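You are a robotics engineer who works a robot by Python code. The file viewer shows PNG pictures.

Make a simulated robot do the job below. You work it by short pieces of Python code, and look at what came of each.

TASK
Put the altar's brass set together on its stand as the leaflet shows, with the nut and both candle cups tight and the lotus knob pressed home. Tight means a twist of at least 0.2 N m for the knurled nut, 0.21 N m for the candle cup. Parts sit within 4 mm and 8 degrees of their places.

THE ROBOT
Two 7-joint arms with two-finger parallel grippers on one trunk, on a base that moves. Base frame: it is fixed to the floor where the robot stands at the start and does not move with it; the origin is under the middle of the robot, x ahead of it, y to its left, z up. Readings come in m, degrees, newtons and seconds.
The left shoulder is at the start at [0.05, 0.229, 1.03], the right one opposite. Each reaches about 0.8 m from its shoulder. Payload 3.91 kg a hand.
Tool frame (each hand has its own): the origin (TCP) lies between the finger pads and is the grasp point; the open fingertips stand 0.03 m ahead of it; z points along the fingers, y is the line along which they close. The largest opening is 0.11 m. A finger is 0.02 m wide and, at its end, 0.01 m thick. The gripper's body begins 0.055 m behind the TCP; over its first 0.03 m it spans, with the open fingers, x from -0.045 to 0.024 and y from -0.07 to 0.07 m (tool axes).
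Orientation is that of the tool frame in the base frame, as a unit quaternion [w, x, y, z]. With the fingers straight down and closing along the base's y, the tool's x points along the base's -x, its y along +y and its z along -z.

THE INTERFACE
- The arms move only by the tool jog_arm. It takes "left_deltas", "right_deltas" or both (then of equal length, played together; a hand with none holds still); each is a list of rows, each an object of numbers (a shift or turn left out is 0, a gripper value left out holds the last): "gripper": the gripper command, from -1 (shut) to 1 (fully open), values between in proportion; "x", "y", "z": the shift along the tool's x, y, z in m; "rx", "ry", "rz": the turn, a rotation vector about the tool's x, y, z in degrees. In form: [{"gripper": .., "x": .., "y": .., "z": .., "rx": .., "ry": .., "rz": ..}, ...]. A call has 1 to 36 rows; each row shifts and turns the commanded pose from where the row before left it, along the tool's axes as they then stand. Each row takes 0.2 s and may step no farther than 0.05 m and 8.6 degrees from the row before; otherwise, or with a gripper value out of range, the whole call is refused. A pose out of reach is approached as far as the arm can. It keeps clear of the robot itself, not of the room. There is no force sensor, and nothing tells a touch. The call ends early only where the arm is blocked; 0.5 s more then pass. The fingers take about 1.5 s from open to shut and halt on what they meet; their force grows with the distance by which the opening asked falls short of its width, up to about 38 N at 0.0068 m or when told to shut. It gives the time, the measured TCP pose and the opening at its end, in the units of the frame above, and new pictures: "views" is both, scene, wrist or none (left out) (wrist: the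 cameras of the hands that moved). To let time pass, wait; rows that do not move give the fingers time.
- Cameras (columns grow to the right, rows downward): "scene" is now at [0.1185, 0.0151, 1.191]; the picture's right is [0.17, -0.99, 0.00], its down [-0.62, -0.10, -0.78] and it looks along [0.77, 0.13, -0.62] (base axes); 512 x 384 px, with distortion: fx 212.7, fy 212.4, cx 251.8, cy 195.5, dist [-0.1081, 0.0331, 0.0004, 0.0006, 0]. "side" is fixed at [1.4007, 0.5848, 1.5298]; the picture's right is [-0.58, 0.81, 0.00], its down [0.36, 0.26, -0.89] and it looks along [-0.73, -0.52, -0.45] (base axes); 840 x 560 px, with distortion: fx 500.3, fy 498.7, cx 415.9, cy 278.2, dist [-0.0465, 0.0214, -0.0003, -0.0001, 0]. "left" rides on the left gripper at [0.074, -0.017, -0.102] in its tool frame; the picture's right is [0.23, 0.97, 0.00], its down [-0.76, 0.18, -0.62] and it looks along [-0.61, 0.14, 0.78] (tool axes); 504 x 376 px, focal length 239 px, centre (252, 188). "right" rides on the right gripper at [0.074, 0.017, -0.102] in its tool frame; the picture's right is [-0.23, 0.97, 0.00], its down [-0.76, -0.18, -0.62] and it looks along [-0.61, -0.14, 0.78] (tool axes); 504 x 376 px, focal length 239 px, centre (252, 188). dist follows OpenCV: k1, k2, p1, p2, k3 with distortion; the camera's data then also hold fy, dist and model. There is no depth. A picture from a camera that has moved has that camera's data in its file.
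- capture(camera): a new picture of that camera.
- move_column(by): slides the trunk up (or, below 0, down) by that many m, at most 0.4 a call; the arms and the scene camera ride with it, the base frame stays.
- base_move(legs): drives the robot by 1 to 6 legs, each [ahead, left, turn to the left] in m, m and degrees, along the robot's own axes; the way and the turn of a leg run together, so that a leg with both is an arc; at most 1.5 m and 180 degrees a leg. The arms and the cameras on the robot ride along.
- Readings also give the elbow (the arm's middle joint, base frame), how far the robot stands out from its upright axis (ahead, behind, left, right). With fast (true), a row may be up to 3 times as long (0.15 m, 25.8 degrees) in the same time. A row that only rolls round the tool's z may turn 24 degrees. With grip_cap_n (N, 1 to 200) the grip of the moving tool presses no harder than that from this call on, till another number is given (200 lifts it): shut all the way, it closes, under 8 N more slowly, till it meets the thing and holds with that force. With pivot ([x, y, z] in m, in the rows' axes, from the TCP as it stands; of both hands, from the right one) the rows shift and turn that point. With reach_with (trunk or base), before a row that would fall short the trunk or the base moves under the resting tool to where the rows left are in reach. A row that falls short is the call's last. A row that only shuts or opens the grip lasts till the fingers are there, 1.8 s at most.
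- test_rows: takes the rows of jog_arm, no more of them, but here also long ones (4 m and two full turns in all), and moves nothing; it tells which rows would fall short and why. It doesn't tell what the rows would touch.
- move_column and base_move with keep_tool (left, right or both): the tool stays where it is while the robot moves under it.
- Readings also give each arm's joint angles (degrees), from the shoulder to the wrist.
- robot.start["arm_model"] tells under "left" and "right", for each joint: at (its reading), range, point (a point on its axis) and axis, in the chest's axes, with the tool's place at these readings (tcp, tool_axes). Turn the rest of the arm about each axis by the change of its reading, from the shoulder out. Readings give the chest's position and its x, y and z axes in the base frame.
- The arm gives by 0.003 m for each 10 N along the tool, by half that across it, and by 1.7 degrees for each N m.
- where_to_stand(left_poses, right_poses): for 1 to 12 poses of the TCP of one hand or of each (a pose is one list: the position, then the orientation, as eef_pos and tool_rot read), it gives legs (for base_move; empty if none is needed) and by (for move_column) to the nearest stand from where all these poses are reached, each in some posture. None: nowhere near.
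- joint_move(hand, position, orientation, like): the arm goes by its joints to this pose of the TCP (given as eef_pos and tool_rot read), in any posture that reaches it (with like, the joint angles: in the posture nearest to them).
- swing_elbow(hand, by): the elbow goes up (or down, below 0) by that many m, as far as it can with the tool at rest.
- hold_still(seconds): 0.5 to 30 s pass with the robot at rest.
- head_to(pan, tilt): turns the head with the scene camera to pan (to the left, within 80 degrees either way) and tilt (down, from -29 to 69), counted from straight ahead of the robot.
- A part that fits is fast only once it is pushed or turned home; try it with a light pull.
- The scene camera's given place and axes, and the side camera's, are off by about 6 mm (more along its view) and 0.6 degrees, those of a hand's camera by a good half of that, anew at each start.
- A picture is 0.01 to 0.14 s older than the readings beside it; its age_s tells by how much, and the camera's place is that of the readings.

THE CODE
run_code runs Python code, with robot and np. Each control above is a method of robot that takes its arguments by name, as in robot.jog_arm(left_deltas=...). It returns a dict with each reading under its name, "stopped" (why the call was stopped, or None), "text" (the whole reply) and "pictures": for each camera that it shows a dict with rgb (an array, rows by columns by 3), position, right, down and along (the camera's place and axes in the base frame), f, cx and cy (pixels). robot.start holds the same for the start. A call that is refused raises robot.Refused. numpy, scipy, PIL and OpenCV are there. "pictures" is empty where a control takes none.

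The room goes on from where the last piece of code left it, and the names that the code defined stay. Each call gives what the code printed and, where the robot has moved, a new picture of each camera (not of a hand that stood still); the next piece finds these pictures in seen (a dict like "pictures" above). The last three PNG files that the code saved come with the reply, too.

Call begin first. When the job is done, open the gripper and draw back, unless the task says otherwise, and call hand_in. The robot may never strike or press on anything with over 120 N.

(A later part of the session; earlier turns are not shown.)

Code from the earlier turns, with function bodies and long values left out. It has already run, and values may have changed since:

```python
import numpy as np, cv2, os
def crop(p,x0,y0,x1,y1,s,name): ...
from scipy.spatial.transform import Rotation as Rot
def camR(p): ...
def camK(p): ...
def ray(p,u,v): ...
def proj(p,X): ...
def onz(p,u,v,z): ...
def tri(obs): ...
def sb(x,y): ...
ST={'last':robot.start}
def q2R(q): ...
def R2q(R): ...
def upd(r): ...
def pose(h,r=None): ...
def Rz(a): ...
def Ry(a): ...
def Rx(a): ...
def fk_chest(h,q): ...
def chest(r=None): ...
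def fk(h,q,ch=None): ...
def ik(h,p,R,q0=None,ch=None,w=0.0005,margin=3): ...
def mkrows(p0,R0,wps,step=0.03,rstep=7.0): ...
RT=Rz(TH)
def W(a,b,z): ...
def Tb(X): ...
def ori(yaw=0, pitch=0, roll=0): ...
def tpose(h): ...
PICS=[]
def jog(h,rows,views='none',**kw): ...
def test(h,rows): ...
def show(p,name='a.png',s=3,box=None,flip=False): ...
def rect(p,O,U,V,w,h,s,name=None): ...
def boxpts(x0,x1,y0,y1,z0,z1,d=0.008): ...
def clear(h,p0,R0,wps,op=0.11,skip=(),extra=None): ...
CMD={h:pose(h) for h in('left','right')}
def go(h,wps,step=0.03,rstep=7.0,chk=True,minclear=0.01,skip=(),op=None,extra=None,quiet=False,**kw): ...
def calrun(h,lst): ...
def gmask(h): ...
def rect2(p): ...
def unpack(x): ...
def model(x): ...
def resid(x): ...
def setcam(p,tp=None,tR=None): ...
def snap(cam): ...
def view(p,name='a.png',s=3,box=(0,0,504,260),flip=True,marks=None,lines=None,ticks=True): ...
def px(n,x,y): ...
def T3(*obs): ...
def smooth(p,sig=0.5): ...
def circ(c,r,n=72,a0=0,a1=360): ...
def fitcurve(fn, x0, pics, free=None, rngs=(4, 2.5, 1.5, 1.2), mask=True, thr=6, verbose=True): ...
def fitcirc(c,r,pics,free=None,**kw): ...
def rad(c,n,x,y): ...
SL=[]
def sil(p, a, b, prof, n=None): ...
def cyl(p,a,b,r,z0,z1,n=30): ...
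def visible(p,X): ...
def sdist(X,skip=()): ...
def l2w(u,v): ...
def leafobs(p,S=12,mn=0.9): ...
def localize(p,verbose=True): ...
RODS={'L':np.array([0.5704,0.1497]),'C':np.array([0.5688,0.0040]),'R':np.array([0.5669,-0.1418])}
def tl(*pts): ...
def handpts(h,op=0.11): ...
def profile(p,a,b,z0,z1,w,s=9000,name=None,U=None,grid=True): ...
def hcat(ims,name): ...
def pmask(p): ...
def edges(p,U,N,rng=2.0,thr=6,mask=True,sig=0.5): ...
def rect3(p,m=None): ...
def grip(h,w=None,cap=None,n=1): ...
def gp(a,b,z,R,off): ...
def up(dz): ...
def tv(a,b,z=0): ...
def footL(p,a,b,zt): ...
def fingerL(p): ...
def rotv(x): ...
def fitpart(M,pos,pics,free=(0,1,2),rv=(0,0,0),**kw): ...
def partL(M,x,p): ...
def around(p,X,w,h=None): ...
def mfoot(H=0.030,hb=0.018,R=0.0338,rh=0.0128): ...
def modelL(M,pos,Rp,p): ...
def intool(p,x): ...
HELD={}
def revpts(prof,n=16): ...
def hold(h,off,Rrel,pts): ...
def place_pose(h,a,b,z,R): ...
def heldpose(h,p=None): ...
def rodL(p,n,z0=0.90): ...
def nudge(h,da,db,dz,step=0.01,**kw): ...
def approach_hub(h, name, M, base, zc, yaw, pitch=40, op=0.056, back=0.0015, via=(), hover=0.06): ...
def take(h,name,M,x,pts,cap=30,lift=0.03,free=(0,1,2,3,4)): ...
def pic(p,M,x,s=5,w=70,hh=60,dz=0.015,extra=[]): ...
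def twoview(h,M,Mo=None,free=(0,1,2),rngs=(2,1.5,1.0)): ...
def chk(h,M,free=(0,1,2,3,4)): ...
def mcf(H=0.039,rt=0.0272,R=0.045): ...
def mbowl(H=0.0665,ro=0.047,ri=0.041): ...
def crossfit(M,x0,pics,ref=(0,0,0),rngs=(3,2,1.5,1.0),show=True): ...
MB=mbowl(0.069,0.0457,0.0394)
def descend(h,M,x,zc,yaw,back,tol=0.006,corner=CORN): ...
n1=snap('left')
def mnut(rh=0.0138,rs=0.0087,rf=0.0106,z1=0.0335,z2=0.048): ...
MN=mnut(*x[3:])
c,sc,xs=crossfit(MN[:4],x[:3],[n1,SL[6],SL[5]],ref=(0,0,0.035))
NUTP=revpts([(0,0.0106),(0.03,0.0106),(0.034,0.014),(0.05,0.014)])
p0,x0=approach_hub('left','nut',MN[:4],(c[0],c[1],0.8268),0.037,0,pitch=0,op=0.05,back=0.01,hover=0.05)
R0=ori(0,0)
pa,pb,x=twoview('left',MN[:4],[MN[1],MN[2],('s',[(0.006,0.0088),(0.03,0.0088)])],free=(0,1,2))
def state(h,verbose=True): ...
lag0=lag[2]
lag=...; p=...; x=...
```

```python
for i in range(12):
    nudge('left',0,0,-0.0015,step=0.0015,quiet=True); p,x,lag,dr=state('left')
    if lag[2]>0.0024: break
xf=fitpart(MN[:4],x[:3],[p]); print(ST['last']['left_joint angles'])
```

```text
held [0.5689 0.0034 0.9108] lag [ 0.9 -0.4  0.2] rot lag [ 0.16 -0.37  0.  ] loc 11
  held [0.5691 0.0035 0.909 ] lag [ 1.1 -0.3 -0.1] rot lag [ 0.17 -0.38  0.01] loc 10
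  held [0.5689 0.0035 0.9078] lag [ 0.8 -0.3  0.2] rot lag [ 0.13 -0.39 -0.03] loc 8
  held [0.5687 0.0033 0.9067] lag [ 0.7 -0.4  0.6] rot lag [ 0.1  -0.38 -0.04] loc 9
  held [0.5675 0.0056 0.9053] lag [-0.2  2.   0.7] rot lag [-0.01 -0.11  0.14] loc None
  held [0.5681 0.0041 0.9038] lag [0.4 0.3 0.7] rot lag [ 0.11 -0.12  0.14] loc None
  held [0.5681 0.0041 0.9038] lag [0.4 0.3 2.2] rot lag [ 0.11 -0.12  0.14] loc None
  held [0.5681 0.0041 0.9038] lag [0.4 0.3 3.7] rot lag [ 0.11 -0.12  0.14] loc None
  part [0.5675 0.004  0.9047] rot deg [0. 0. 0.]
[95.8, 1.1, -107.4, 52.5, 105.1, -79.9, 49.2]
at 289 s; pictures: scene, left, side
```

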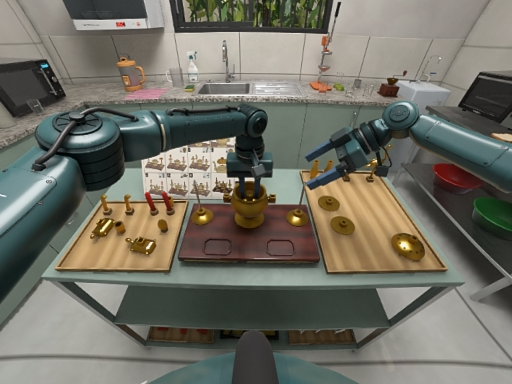

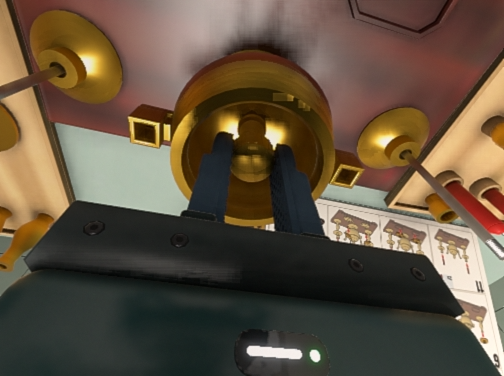

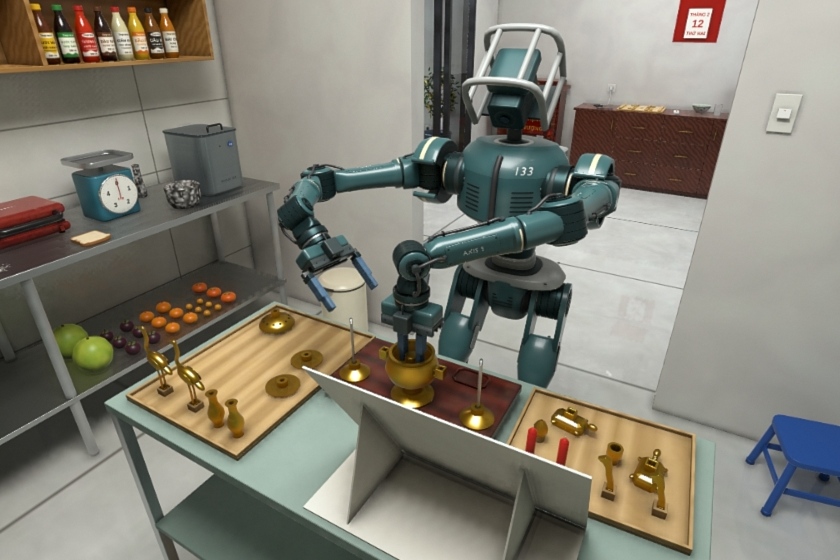

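```python
def roll(h,deg,dz=0,rstep=8.0,quiet=True):
    p0,R0_=CMD[h]; n=max(1,int(np.ceil(abs(deg)/rstep))); rows=[{'rz':deg/n,'z':-dz/n}]*n
    r=jog(h,rows); CMD[h]=(p0-R0_[:,2]*dz,R0_@Rz(deg))
    if r['stopped']: raise RuntimeError(r['stopped'])
    return r
def rd(h,tag=''):
    p,R=pose(h); lag=RT.T@(p-CMD[h][0]); dr=np.degrees(Rot.from_matrix(CMD[h][1].T@R).as_rotvec())
    print(tag,'tcp',Tb(p),'lag',np.round(lag*1000,1),'rot lag(tool)',np.round(dr,2),'j',np.round(ST['last'][h+'_joint angles']).astype(int),'op',ST['last'][h+'_opening']); return lag,dr
nudge('left',0,0,0.001,quiet=True); grip('left',None,cap=16); rd('left')
TURN=0
for i in range(6):
    roll('left',30); TURN+=30; lag,dr=rd('left',TURN)
    if dr[2]<-0.5: break
p=snap('left'); hcat([view(p,None,s=4,box=(120,30,390,220))],'a.png')
```

```text
left opening 0.0255
 tcp [0.5676 0.0041 0.9698] lag [0.3 0.3 2.7] rot lag(tool) [-0.1  -0.24 -0.14] j [  96    1 -107   53  105  -80   49] op 0.0255
30 tcp [0.5676 0.0042 0.9697] lag [0.3 0.4 2.6] rot lag(tool) [-0.07 -0.34 -0.17] j [  96    1 -106   53  104  -81   20] op 0.0256
60 tcp [0.5677 0.0042 0.9696] lag [0.4 0.5 2.5] rot lag(tool) [-0.05 -0.36 -0.11] j [  96    2 -106   53  104  -81  -10] op 0.0256
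90 tcp [0.5678 0.0042 0.9695] lag [0.5 0.5 2.4] rot lag(tool) [-0.16 -0.01 -0.09] j [  94    2 -102   52  101  -83  -40] op 0.0256
120 tcp [0.5679 0.0042 0.9694] lag [0.6 0.5 2.3] rot lag(tool) [-0.06  0.1  -0.19] j [  94    2 -101   52  100  -83  -70] op 0.0256
150 tcp [0.5685 0.0032 0.9692] lag [ 1.2 -0.5  2.1] rot lag(tool) [-0.14  0.07 -0.22] j [  93    2 -100   52   99  -84 -100] op 0.0256
180 tcp [0.5685 0.0032 0.9691] lag [ 1.2 -0.6  2. ] rot lag(tool) [-0.01  0.23 -0.02] j [  93    2 -100   52   98  -84 -130] op 0.0256
at 297 s; pictures: scene, left, side, a.png
```

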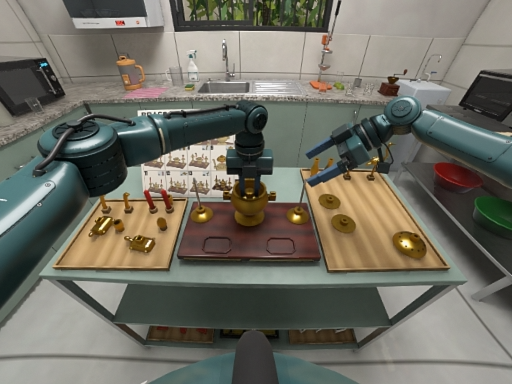

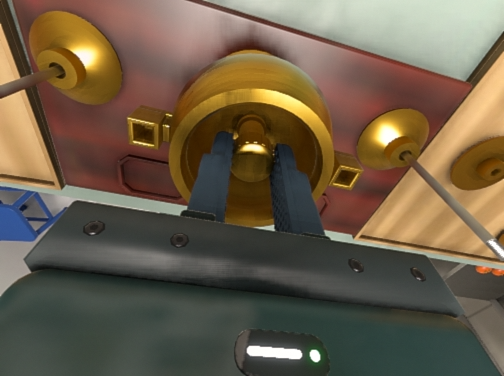

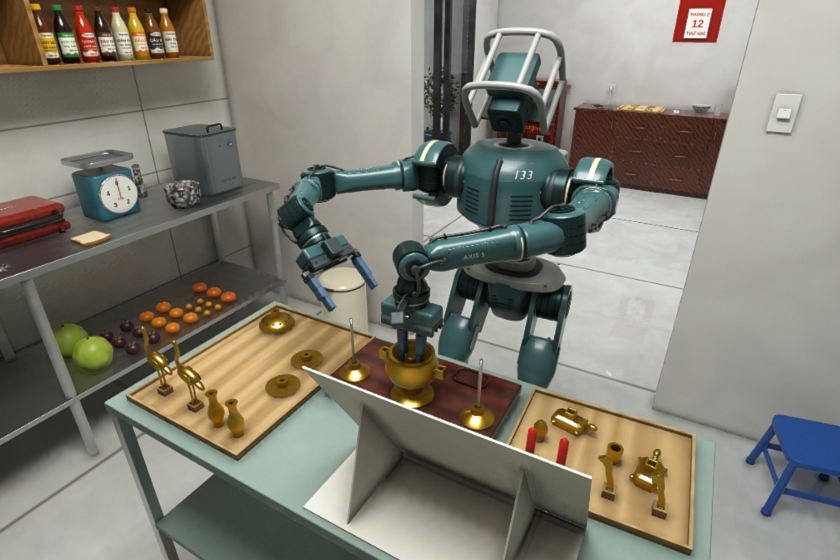

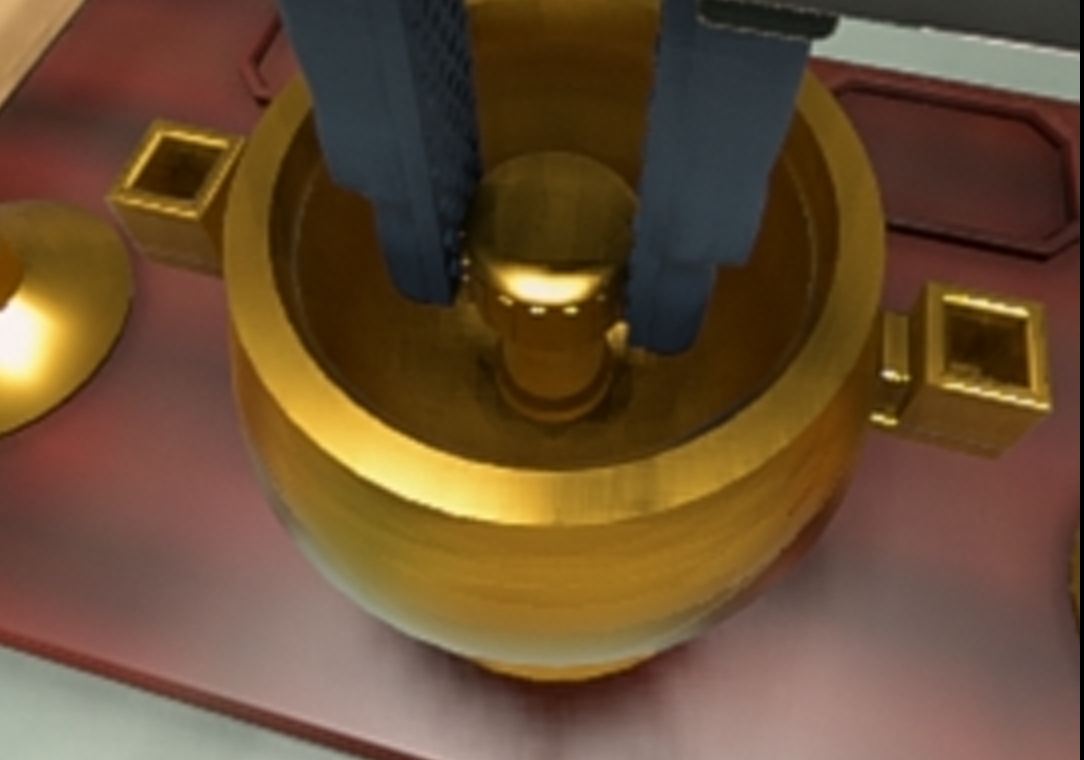

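```python
def stroke(h,total,cap,opn,back=None,pitch=0.00125,stepdeg=30,lim=-0.55):
    global TURN
    if back:
        grip(h,opn); roll(h,-back,rstep=20); grip(h,None,cap=cap)
    lag,dr=rd(h,'start'); out=[]
    for i in range(int(total/stepdeg)):
        roll(h,stepdeg,dz=-pitch*stepdeg/360); TURN+=stepdeg
        p,R=pose(h); dr=np.degrees(Rot.from_matrix(CMD[h][1].T@R).as_rotvec()); out.append((TURN,round(Tb(p)[2]*1000,1),round(dr[2],2)))
        if dr[2]<lim: break
    print('  ',[tuple(map(float,o)) for o in out]); rd(h,'end'); return dr[2]<lim,(i+1)*stepdeg
nudge('left',0,0,0.0017,quiet=True)
done,n=stroke('left',270,16,0.035,back=270)
if not done: done,n=stroke('left',270,16,0.035,back=270)
p=snap('left'); hcat([view(p,None,s=3,box=(120,30,390,220))],'a.png')
```

```text
left opening 0.0346
left opening 0.0258
start tcp [0.5669 0.0023 0.9676] lag [-0.4 -1.4 -1.2] rot lag(tool) [ 0.17 -0.15 -0.09] j [  99    0 -114   52  113  -77  138] op 0.0258
   [(210.0, 967.5, -0.03), (240.0, 968.3, 0.04), (270.0, 968.2, 0.1), (300.0, 968.7, -0.06), (330.0, 968.6, -0.11), (360.0, 968.4, -0.25), (390.0, 968.3, -0.34), (420.0, 967.3, -0.22), (450.0, 967.2, -0.02)]
end tcp [0.5686 0.0053 0.9672] lag [ 1.4  1.6 -0.7] rot lag(tool) [ 0.22  0.24 -0.02] j [  93    2 -101   52   99  -83 -130] op 0.0258
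left opening 0.0349
left opening 0.0256
start tcp [0.5679 0.004  0.9688] lag [0.6 0.3 0.9] rot lag(tool) [-0.08 -0.09 -0.25] j [  98    0 -114   52  112  -77  138] op 0.0256
   [(480.0, 968.7, 0.07), (510.0, 968.6, -0.07), (540.0, 968.5, -0.14), (570.0, 968.4, -0.06), (600.0, 968.2, -0.01), (630.0, 968.1, -0.09), (660.0, 968.0, -0.09), (690.0, 967.4, -0.22), (720.0, 967.3, -0.02)]
end tcp [0.5673 0.0051 0.9673] lag [0.  1.4 0.3] rot lag(tool) [-0.03  0.46 -0.02] j [  93    2 -101   53   99  -83 -130] op 0.0256
at 328 s; pictures: scene, side, a.png
```

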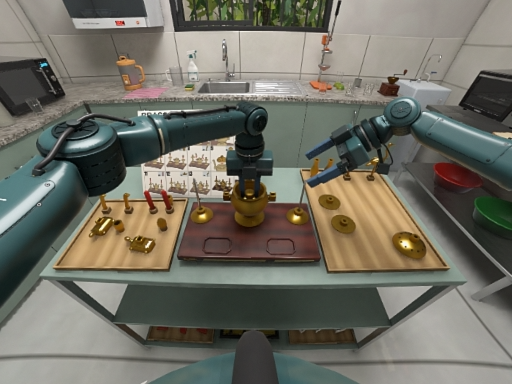

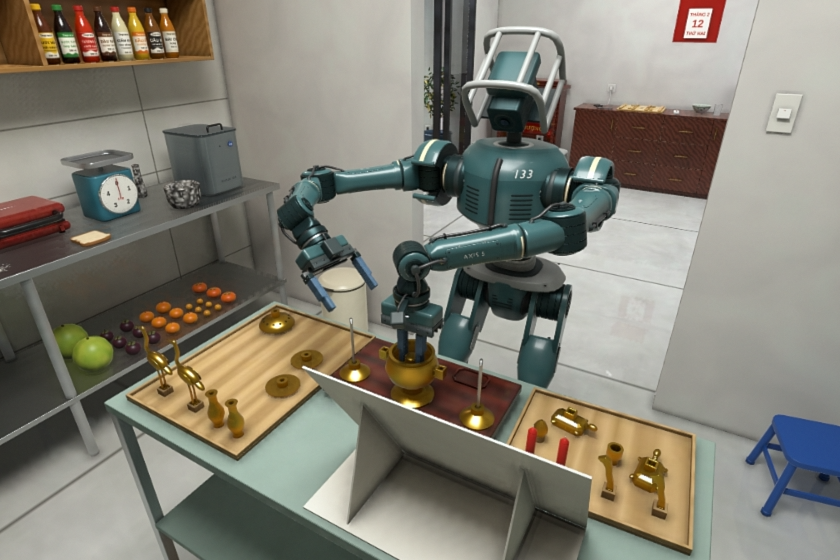

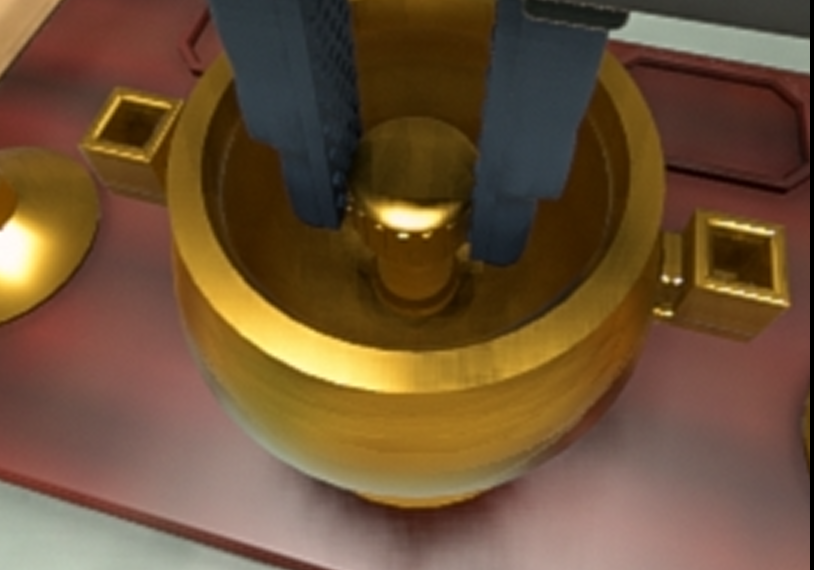

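```python
for k in range(2):
    done,n=stroke('left',270,16,0.035,back=270)
    if done: break
print(done,n)
p=snap('left'); hcat([view(p,None,s=3,box=(120,30,390,220))],'a.png')
```

```text
left opening 0.0347
left opening 0.0259
start tcp [0.5688 0.0024 0.9689] lag [ 1.5 -1.3  1.9] rot lag(tool) [-0.09  0.24 -0.49] j [ 100    0 -116   52  115  -76  138] op 0.0259
   [(750.0, 968.5, -0.19), (780.0, 968.4, 0.04), (810.0, 968.6, -0.02), (840.0, 968.5, -0.28), (870.0, 969.2, -0.37), (900.0, 969.1, -0.25), (930.0, 966.8, -0.19), (960.0, 966.7, -0.54), (990.0, 968.3, -0.37)]
end tcp [0.5666 0.0043 0.9683] lag [-0.7  0.5  2.3] rot lag(tool) [ 0.09  0.46 -0.37] j [  94    2 -100   53   99  -84 -130] op 0.0259
left opening 0.0348
left opening 0.0256
start tcp [0.5673 0.003  0.9686] lag [-0.  -0.7  2.6] rot lag(tool) [-0.06 -0.41 -0.17] j [  98    0 -111   52  110  -79  138] op 0.0256
   [(1020.0, 968.5, -0.09), (1050.0, 968.2, -0.22), (1080.0, 968.1, -0.37), (1110.0, 967.0, -0.28), (1140.0, 966.9, -0.37), (1170.0, 968.2, -0.41), (1200.0, 968.1, -0.19), (1230.0, 969.2, -0.18), (1260.0, 969.1, -0.02)]
end tcp [0.5687 0.0046 0.9691] lag [1.4 0.9 4. ] rot lag(tool) [-0.01  0.23 -0.02] j [  89    2  -96   52   93  -85 -130] op 0.0256
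False 270
at 360 s; pictures: scene, side, a.png
```

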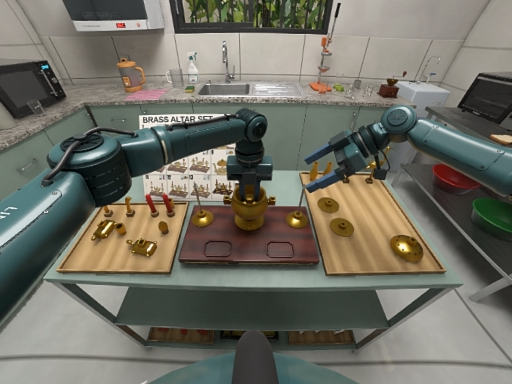

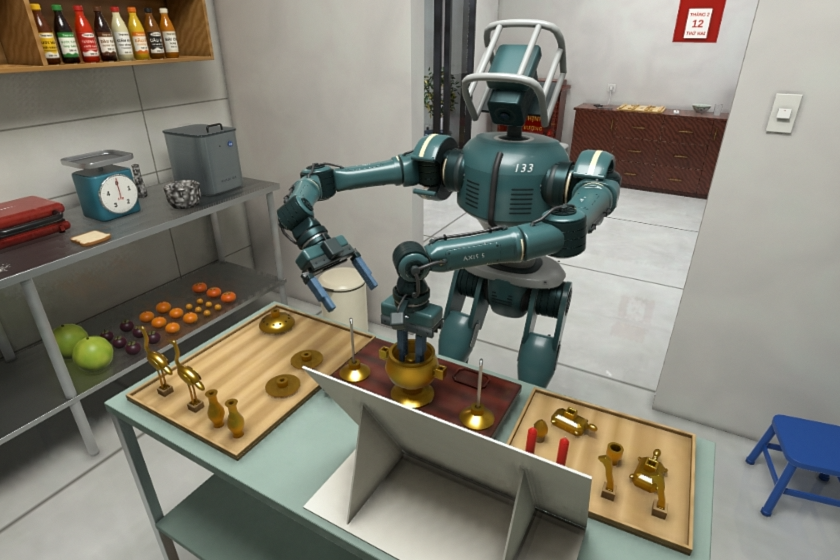

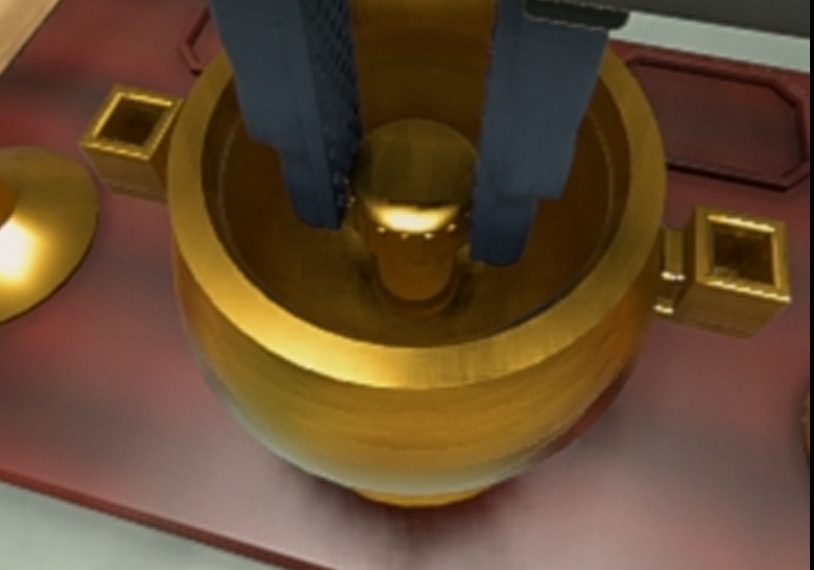

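```python
ps=[q for q in PICS if q['cam']=='left'][-3:]
for q in ps:
    xb_=fitcurve(lambda x,p:modelL(MB,x[:3],np.eye(3),p),[0.568,0.004,0.8931],[q],rngs=(3,2,1.0),verbose=False)
    xn_=fitcurve(lambda x,p:modelL([MN[3],MN[2]],x[:3],np.eye(3),p),[*(xb_[:2]+[0.0008,0]),0.902],[q],free=[1,2],rngs=(2,1.5,1.0),thr=3,verbose=False)
    print(q['id'],'bowl',xb_,'nut-bowl z',xn_[2]-xb_[2],'tcp-bowl',Tb(q['T'][0])[2]-xb_[2])
print(ST['last']['chest position'])
ims=[view(q,None,s=9,box=(228,108,282,185)) for q in ps]
grip('left',0.035); rd('left'); roll('left',-180,rstep=20); rd('left'); grip('left',None,cap=16); rd('left')
seq=[snap('left')]
for i in range(3):
    roll('left',5); rd('left'); seq.append(snap('left'))
hcat(ims,'a.png'); hcat([cv2.convertScaleAbs(view(q,None,s=10,box=(230,125,278,170)),alpha=2.0) for q in seq],'b.png')
```

```text
122 bowl [0.5687 0.0036 0.8927] nut-bowl z 0.012373759728797173 tcp-bowl 0.07644965473278365
123 bowl [0.5675 0.0055 0.8915] nut-bowl z 0.010576709730621858 tcp-bowl 0.07584783966643249
124 bowl [0.5684 0.0051 0.8938] nut-bowl z 0.00865247025786997 tcp-bowl 0.07532020487468005
[0.1739, 0.0393, 1.1895]
left opening 0.0347
 tcp [0.5669 0.0038 0.9675] lag [-0.4  0.1  2.4] rot lag(tool) [-0.01  0.23 -0.6 ] j [  89    2  -96   53   93  -85 -129] op 0.0347
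 tcp [0.5667 0.004  0.9679] lag [-0.6  0.2  2.8] rot lag(tool) [-0.11 -0.01 -0.48] j [  91    2 -100   52   97  -83   50] op 0.0347
left opening 0.0258
 tcp [0.5668 0.0042 0.9679] lag [-0.5  0.5  2.8] rot lag(tool) [-0.24  0.1  -0.14] j [  91    2 -100   52   96  -83   50] op 0.0258
 tcp [0.5668 0.0043 0.9679] lag [-0.5  0.6  2.8] rot lag(tool) [-0.12  0.11 -0.43] j [  90    2 -100   52   96  -83   45] op 0.0258
 tcp [0.5668 0.0043 0.9679] lag [-0.5  0.6  2.8] rot lag(tool) [-0.23  0.12 -0.16] j [ 90   2 -99  52  96 -83  40] op 0.0258
 tcp [0.5668 0.0044 0.9678] lag [-0.4  0.7  2.7] rot lag(tool) [-0.22  0.13 -0.34] j [ 90   2 -99  52  95 -83  35] op 0.0258
at 366 s; pictures: scene, left, side, a.png, b.png
```

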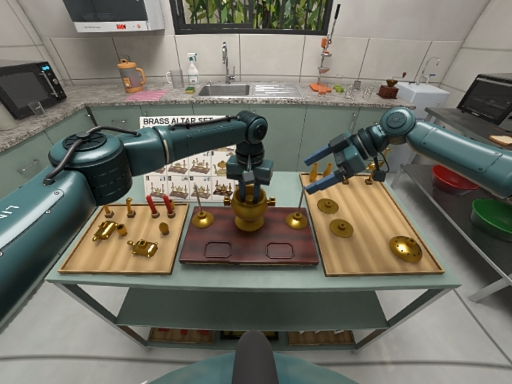

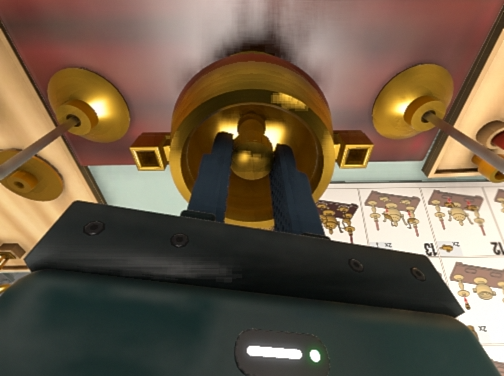

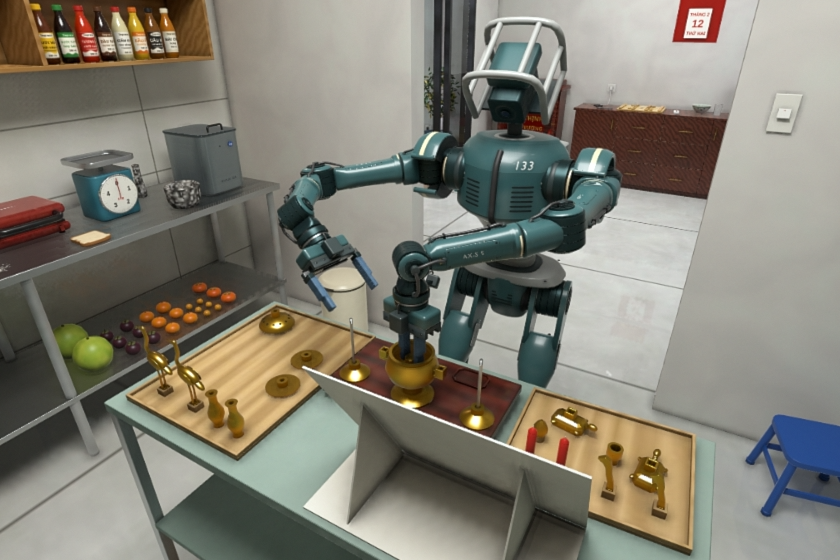

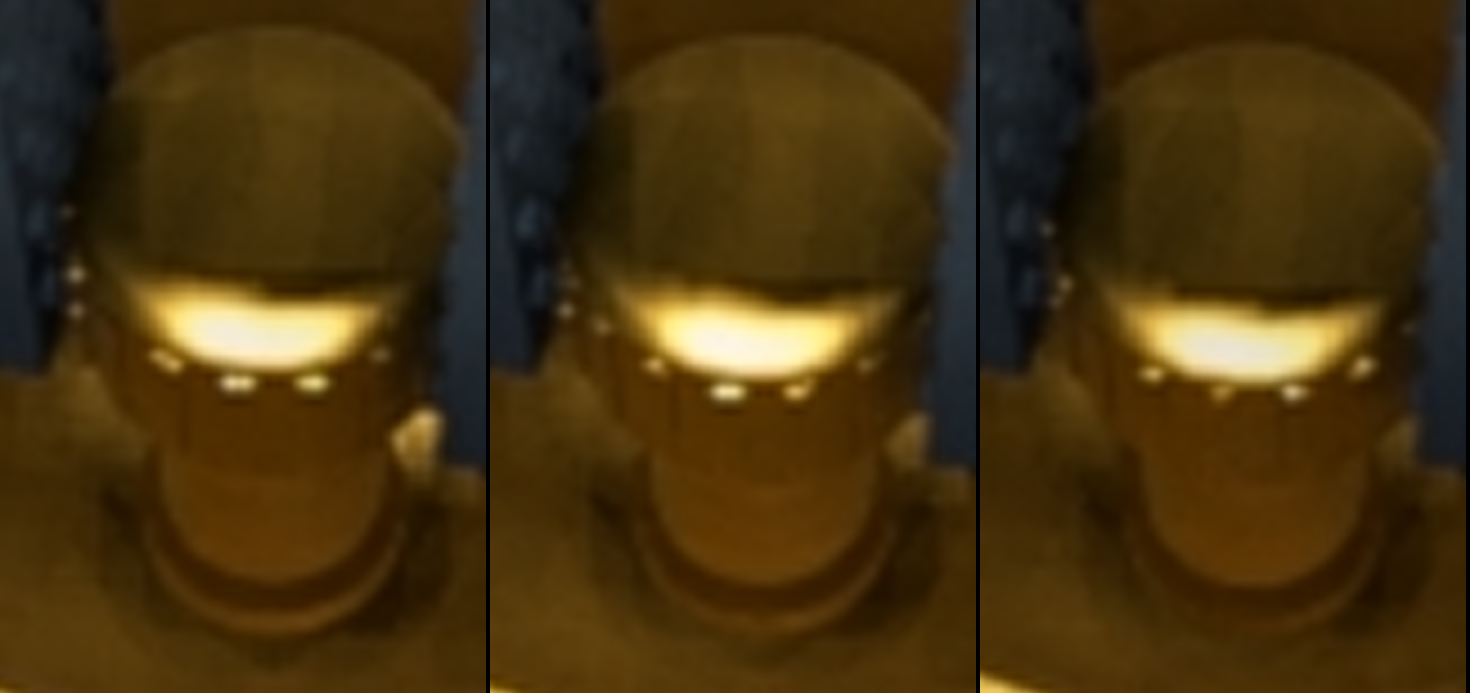

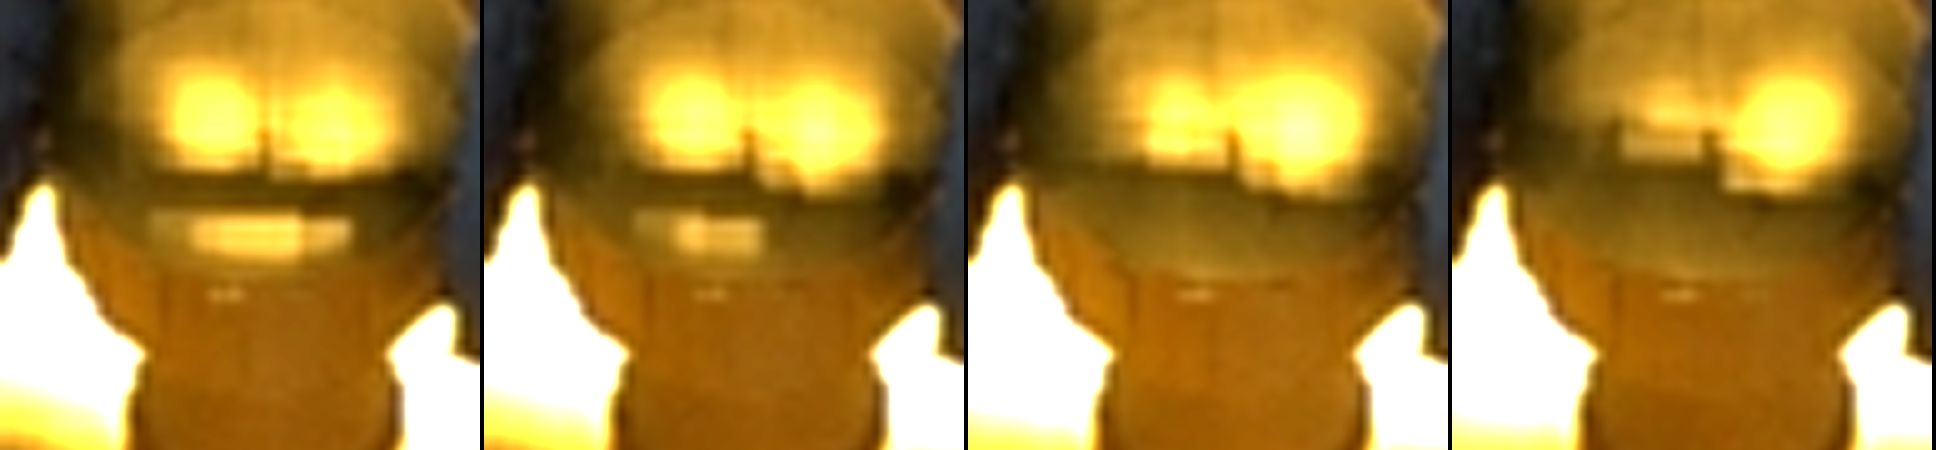

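```python
def mkrows(p0,R0,wps,step=0.03,rstep=7.0):
    rows=[]; pc,Rc=np.array(p0,float),R0.copy()
    for wp in wps:
        p1,R1=np.array(wp[0],float),(R0 if wp[1] is None else wp[1]); st=wp[2] if len(wp)>2 else step
        rv=Rot.from_matrix(R0.T@R1).as_rotvec()
        n=int(max(1,np.ceil(np.linalg.norm(p1-p0)/st-1e-6),np.ceil(np.degrees(np.linalg.norm(rv))/rstep-1e-6)))
        for i in range(1,n+1):
            pt=p0+(p1-p0)*i/n; Rt_=R0@Rot.from_rotvec(rv*i/n).as_matrix()
            d=np.round(Rc.T@(pt-pc),4); w=np.round(np.degrees(Rot.from_matrix(Rc.T@Rt_).as_rotvec()),1)
            rows.append(dict(x=float(d[0]),y=float(d[1]),z=float(d[2]),rx=float(w[0]),ry=float(w[1]),rz=float(w[2])))
            pc=pc+Rc@d; Rc=Rc@Rot.from_rotvec(np.radians(w)).as_matrix()
        p0,R0=p1,R1
    ST['end']=(pc,Rc); return rows
def go(h,wps,step=0.03,rstep=7.0,chk=True,minclear=0.01,skip=(),op=None,extra=None,quiet=False,**kw):
    p0,R0=CMD[h]; c=None
    if minclear is not None:
        c=clear(h,p0,R0,wps,ST['last'][h+'_opening'] if op is None else op,skip,extra)
        if c[0]<minclear: raise RuntimeError('clearance %s'%(c,))
    rows=mkrows(p0,R0,wps,step,rstep); end=ST['end']
    if chk:
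        t=test(h,rows if len(rows)<=36 else mkrows(p0,R0,[w[:2] for w in wps],0.3,60))
        if not t.startswith('every row is in reach'): raise RuntimeError('unreachable: '+t)
    r=jog(h,rows,**kw); CMD[h]=end
    p,R=pose(h); e=np.degrees(Rot.from_matrix(RT.T@R@end[1].T@RT).as_rotvec())
    if not quiet or r['stopped']: print(h,'at',Tb(p),'err',np.round((RT.T@(p-end[0]))*1000,1),np.round(e,1),'q',np.round(r[h+'_joint angles']).astype(int),'op',r[h+'_opening'],c or '')
    if r['stopped']:
        CMD[h]=pose(h); raise RuntimeError('stopped: '+str(r['stopped']))
    return r
def roll(h,deg,dz=0,rstep=8.0,quiet=True):
    p0,R0_=CMD[h]; n=max(1,int(np.ceil(abs(deg)/rstep))); cum=np.round(np.linspace(0,deg,n+1),1); cz=np.round(np.linspace(0,-dz,n+1),4)
    r=jog(h,[{'rz':float(round(cum[i+1]-cum[i],1)),'z':float(round(cz[i+1]-cz[i],4))} for i in range(n)]); CMD[h]=(p0+R0_[:,2]*cz[-1],R0_@Rz(cum[-1]))
    if r['stopped']: raise RuntimeError(r['stopped'])
    return r
CMD['left']=(CMD['left'][0]+tv(-0.0002,0.0002,0.0026),CMD['left'][1]@Rz(-0.35))
TURN+=15
def nuth(q):
    xb_=fitcurve(lambda x,p:modelL(MB,x[:3],np.eye(3),p),[0.568,0.004,0.8931],[q],rngs=(3,2,1.0),verbose=False)
    xn_=fitcurve(lambda x,p:modelL([MN[3],MN[2]],x[:3],np.eye(3),p),[*(xb_[:2]+[0.0008,0]),xb_[2]+ST.get('nh',0.008)],[q],free=[1,2],rngs=(2,1.5,1.0),thr=3,verbose=False)
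    ST['nh']=xn_[2]-xb_[2]; print('  TURN',TURN,'nut-bowl z %.4f'%ST['nh'],'tcp-bowl %.4f'%(Tb(q['T'][0])[2]-xb_[2]))
done,n=stroke('left',165,16,0.035,stepdeg=15); print(done,n); nuth(snap('left'))
for k in range(2):
    if done: break
    done,n=stroke('left',270,16,0.035,back=270); print(done,n); nuth(snap('left'))
```

```text
start tcp [0.5668 0.0044 0.9678] lag [-0.2  0.5  0.1] rot lag(tool) [-0.22  0.13  0.01] j [ 90   2 -99  52  95 -83  35] op 0.0258
   [(1290.0, 968.3, -0.18), (1305.0, 968.2, 0.18), (1320.0, 968.2, 0.09), (1335.0, 968.1, -0.01), (1350.0, 968.1, 0.1), (1365.0, 967.7, 0.1), (1380.0, 967.7, -0.09), (1395.0, 967.6, -0.05), (1410.0, 967.6, 0.03), (1425.0, 967.5, -0.04), (1440.0, 967.5, -0.25)]
end tcp [0.5681 0.0034 0.9675] lag [ 1.  -0.5  0.9] rot lag(tool) [ 0.11  0.12 -0.25] j [  87    2  -93   52   89  -85 -130] op 0.0258
False 165
  TURN 1440 nut-bowl z 0.0081 tcp-bowl 0.0752
left opening 0.0347
left opening 0.0258
start tcp [0.5678 0.0029 0.9665] lag [ 0.7 -1.  -0.1] rot lag(tool) [ 0.01 -0.16  0.02] j [ 78   1 -74  51  70 -95 139] op 0.0258
   [(1470.0, 967.0, -0.15), (1500.0, 967.0, -0.34), (1530.0, 967.3, -0.13), (1560.0, 965.9, -0.29), (1590.0, 966.7, -0.12), (1620.0, 966.7, -0.31), (1650.0, 966.8, -0.41), (1680.0, 966.5, -0.08), (1710.0, 966.5, -0.02)]
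end tcp [0.5661 0.0026 0.9665] lag [-1.  -1.3  0.8] rot lag(tool) [ 0.12 -0.11 -0.02] j [  84    2  -86   52   82  -89 -130] op 0.0264
False 270
  TURN 1710 nut-bowl z 0.0080 tcp-bowl 0.0740
left opening 0.0354
left opening 0.0262
start tcp [0.5676 0.0033 0.9658] lag [ 0.5 -0.6  0.1] rot lag(tool) [ 0.16  0.01 -0.06] j [ 78   1 -74  52  70 -94 139] op 0.0262
   [(1740.0, 965.8, -0.15), (1770.0, 965.3, -0.08), (1800.0, 966.5, -0.25), (1830.0, 966.4, -0.18), (1860.0, 965.9, -0.38), (1890.0, 965.8, -0.06), (1920.0, 965.5, -0.25), (1950.0, 965.9, -0.08), (1980.0, 965.7, -0.25)]
end tcp [0.568  0.0031 0.9657] lag [ 0.9 -0.8  0.9] rot lag(tool) [ 0.11  0.01 -0.25] j [  82    2  -85   51   81  -89 -130] op 0.0264
False 270
  TURN 1980 nut-bowl z 0.0080 tcp-bowl 0.0731
at 406 s; pictures: scene, left, side
```

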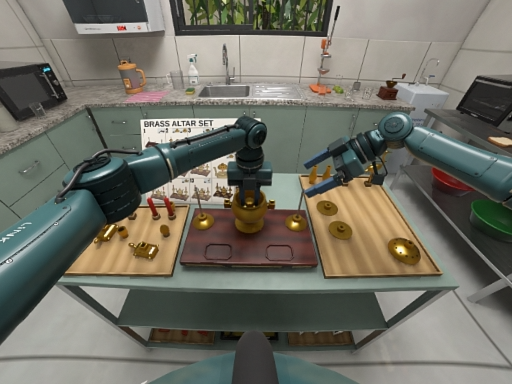

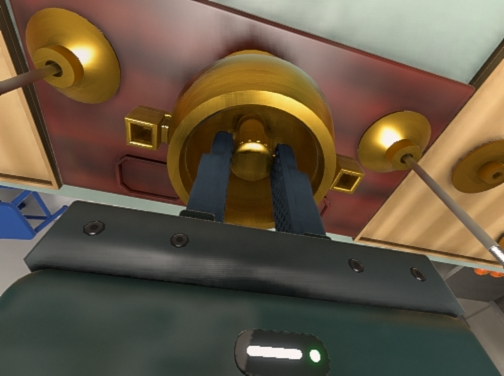

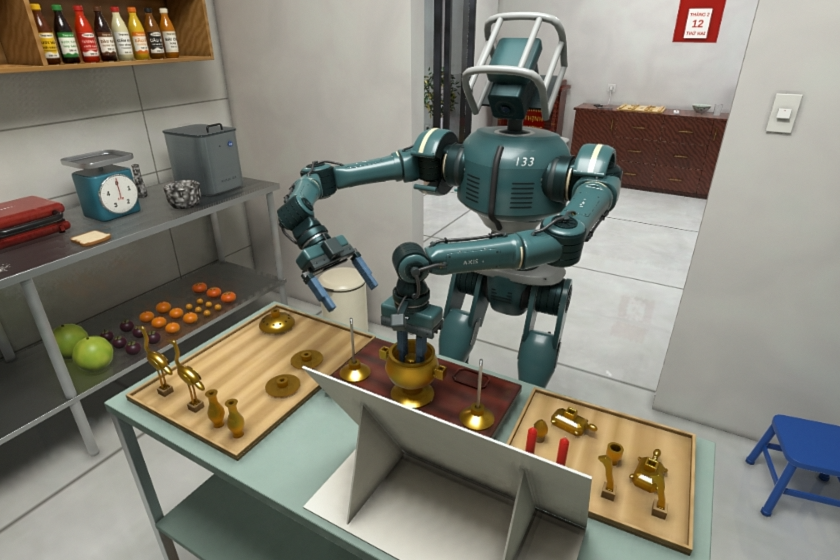

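```python
def lagrun(h,n=10,stepdeg=4):
    out=[];ops=[]
    for i in range(n):
        roll(h,stepdeg,rstep=4); p,R=pose(h); out.append(np.degrees(Rot.from_matrix(CMD[h][1].T@R).as_rotvec())[2]); ops.append(ST['last'][h+'_opening'])
    print('  lag',np.round(out,2),'mean %.2f'%np.mean(out[1:]),'op',np.round(np.array(ops)*1000,1)); return np.mean(out[1:])
grip('left',0.035); roll('left',-200,rstep=20)
k0=snap('left')
base=lagrun('left'); roll('left',-40); KN=[snap('left')]
for cap in(16,24):
    grip('left',None,cap=cap); l=lagrun('left'); print(cap,'N torque est',(base-l)/1.7); grip('left',0.035); roll('left',-40); KN.append(snap('left'))
hcat([cv2.convertScaleAbs(view(q,None,s=10,box=(228,122,280,170)),alpha=1.8) for q in KN],'b.png')
```

```text
left opening 0.0356
  lag [ 0.15  0.11 -0.07 -0.03  0.1   0.    0.35 -0.09  0.04  0.08] mean 0.05 op [35.6 35.6 35.6 35.6 35.6 35.6 35.6 35.6 35.6 35.6]
left opening 0.0258
  lag [-0.32 -0.59 -0.07 -0.5  -0.25 -0.34 -0.45 -0.32 -0.3  -0.51] mean -0.37 op [26.2 26.2 26.  26.3 26.7 26.2 26.3 25.9 25.7 25.6]
16 N torque est 0.24881060117068504
left opening 0.0348
left opening 0.026
  lag [-0.43 -0.48 -0.65 -0.96 -0.59 -0.46 -0.68 -0.32 -0.19 -0.39] mean -0.52 op [25.4 25.4 25.4 25.9 26.1 26.  26.1 26.  25.8 25.8]
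24 N torque est 0.3393179536438062
left opening 0.0346
at 435 s; pictures: scene, left, side, b.png
```

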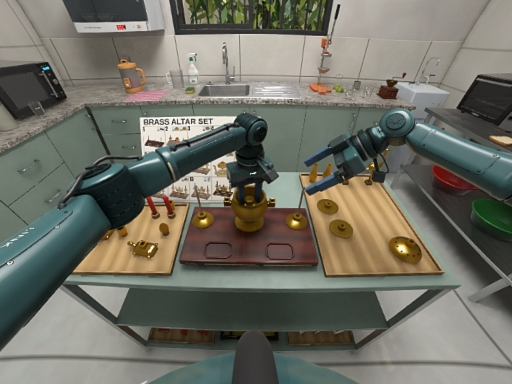

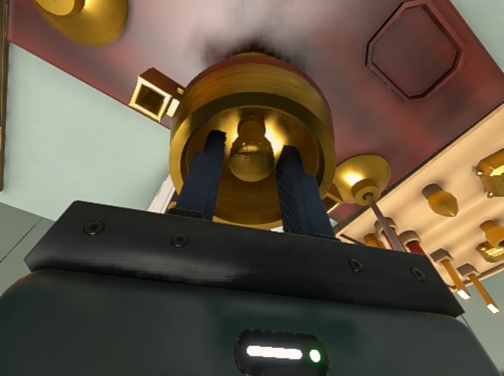

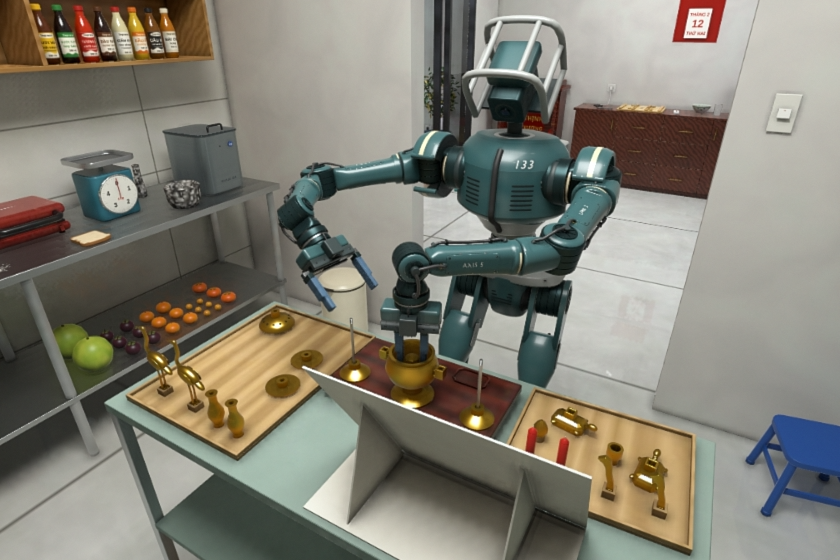

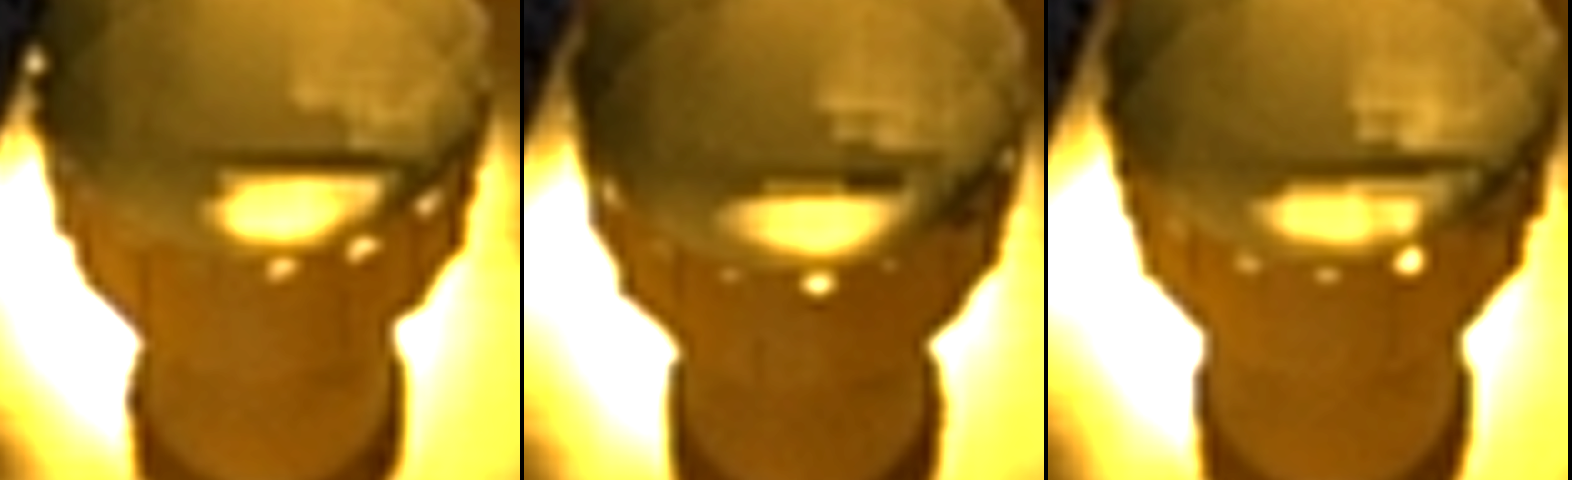

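```python
nudge('left',0,0,0.06,step=0.01)
go('left',[(W(0.565,0.03,1.05),ori(-20,5))]); pl=snap('left'); localize(pl); xb=fitpart(MB,(0.568,0.004,0.8931),[pl])
def sq(cx,cy,z,wx,wy): 
    P4=[(cx-wx,cy-wy,z),(cx+wx,cy-wy,z),(cx+wx,cy+wy,z),(cx-wx,cy+wy,z)]; return [('l',P4[i],P4[(i+1)%4]) for i in range(4)]
def mears(r=0.0642,z=0.0533,wo=0.008,wi=0.0055): return sq(r,0,z,wo,wo)+sq(-r,0,z,wo,wo)+sq(r,0,z,wi,wi)+sq(-r,0,z,wi,wi)
xe=fitpart(MB+mears(),xb[:3],[pl],free=(0,1,2,5),rv=(0,0,np.radians(89.2)),rngs=(1.5,1.2,1.0))
im1=view(pl,None,s=4,box=(130,10,330,160),lines=partL(MB+mears(),xe,pl)); plE=pl
go('left',[(W(0.50,0.30,1.10),ori(-30,20))])
print(ST['last']['chest position'])
go('right',[(W(0.55,-0.28,1.10),ori(0,45))])
r=upd(robot.move_column(by=float(1.11-ST['last']['chest position'][2]))); print(r['chest position'],r['stands out'],r['left_elbow'],r['right_elbow'])
def resync(h): CMD[h]=pose(h)
resync('left');resync('right')
go('right',[(W(0.70,-0.275,0.935),ori(0,50))]); s1=snap('right')
hcat([im1,profile(s1,0.8051,-0.2494,0.818,0.918,0.025,s=6000),profile(s1,0.8051,-0.3035,0.818,0.918,0.025,s=6000)],'a.png')
```

```text
left at [0.5672 0.0042 1.0255] err [0.1 0.3 0.7] [ 0.3  0.2 -0.3] q [  86    1  -75   52   78 -100   70] op 0.0346 
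left at [0.5668 0.0296 1.0506] err [ 1.8 -0.4  0.6] [-0.1 -0.2 -0.5] q [ 88   9 -74  64  78 -99  32] op 0.0346 (0.0318, 'bowlC', 0.0)
  loc 136 n 125 d mm [-0.45  0.89  0.79] deg [0.06 0.01 0.06] sd [0.12 0.09 0.14] res 0.04 true-cmd [1.37 0.49 1.35]
  part [0.5677 0.0045 0.8935] rot deg [0. 0. 0.]
  part [0.5679 0.0044 0.8927] rot deg [ 0.    0.   88.88]
left at [0.501  0.3012 1.1009] err [1.  1.2 0.9] [ 0.2 -0.2 -0.2] q [ 79  61 -59 101  86 -92   8] op 0.0346 (0.0415, 'rodL', 0.31)
[0.1736, 0.0399, 1.1857]
right at [ 0.5499 -0.2802  1.0985] err [-0.2 -0.3 -1.5] [-0.3  0.1 -0.1] q [ 98  62 -91 112  60 -66  56] op 0.1101 (0.0529, 'rodR', 0.0)
[0.1726, 0.0395, 1.1131] [0.58, 0.295, 0.562, 0.557] [0.3338, 0.5527, 1.0949] [0.437, -0.4256, 1.1358]
right at [ 0.7006 -0.2769  0.9338] err [ 0.6 -1.9 -1.2] [-0.3  0.1 -0.1] q [ 88  41 -96  74  53 -44  51] op 0.1101 (0.0525, 'crane1_tail', 1.0)
at 446 s; pictures: scene, right, left, side, a.png
```

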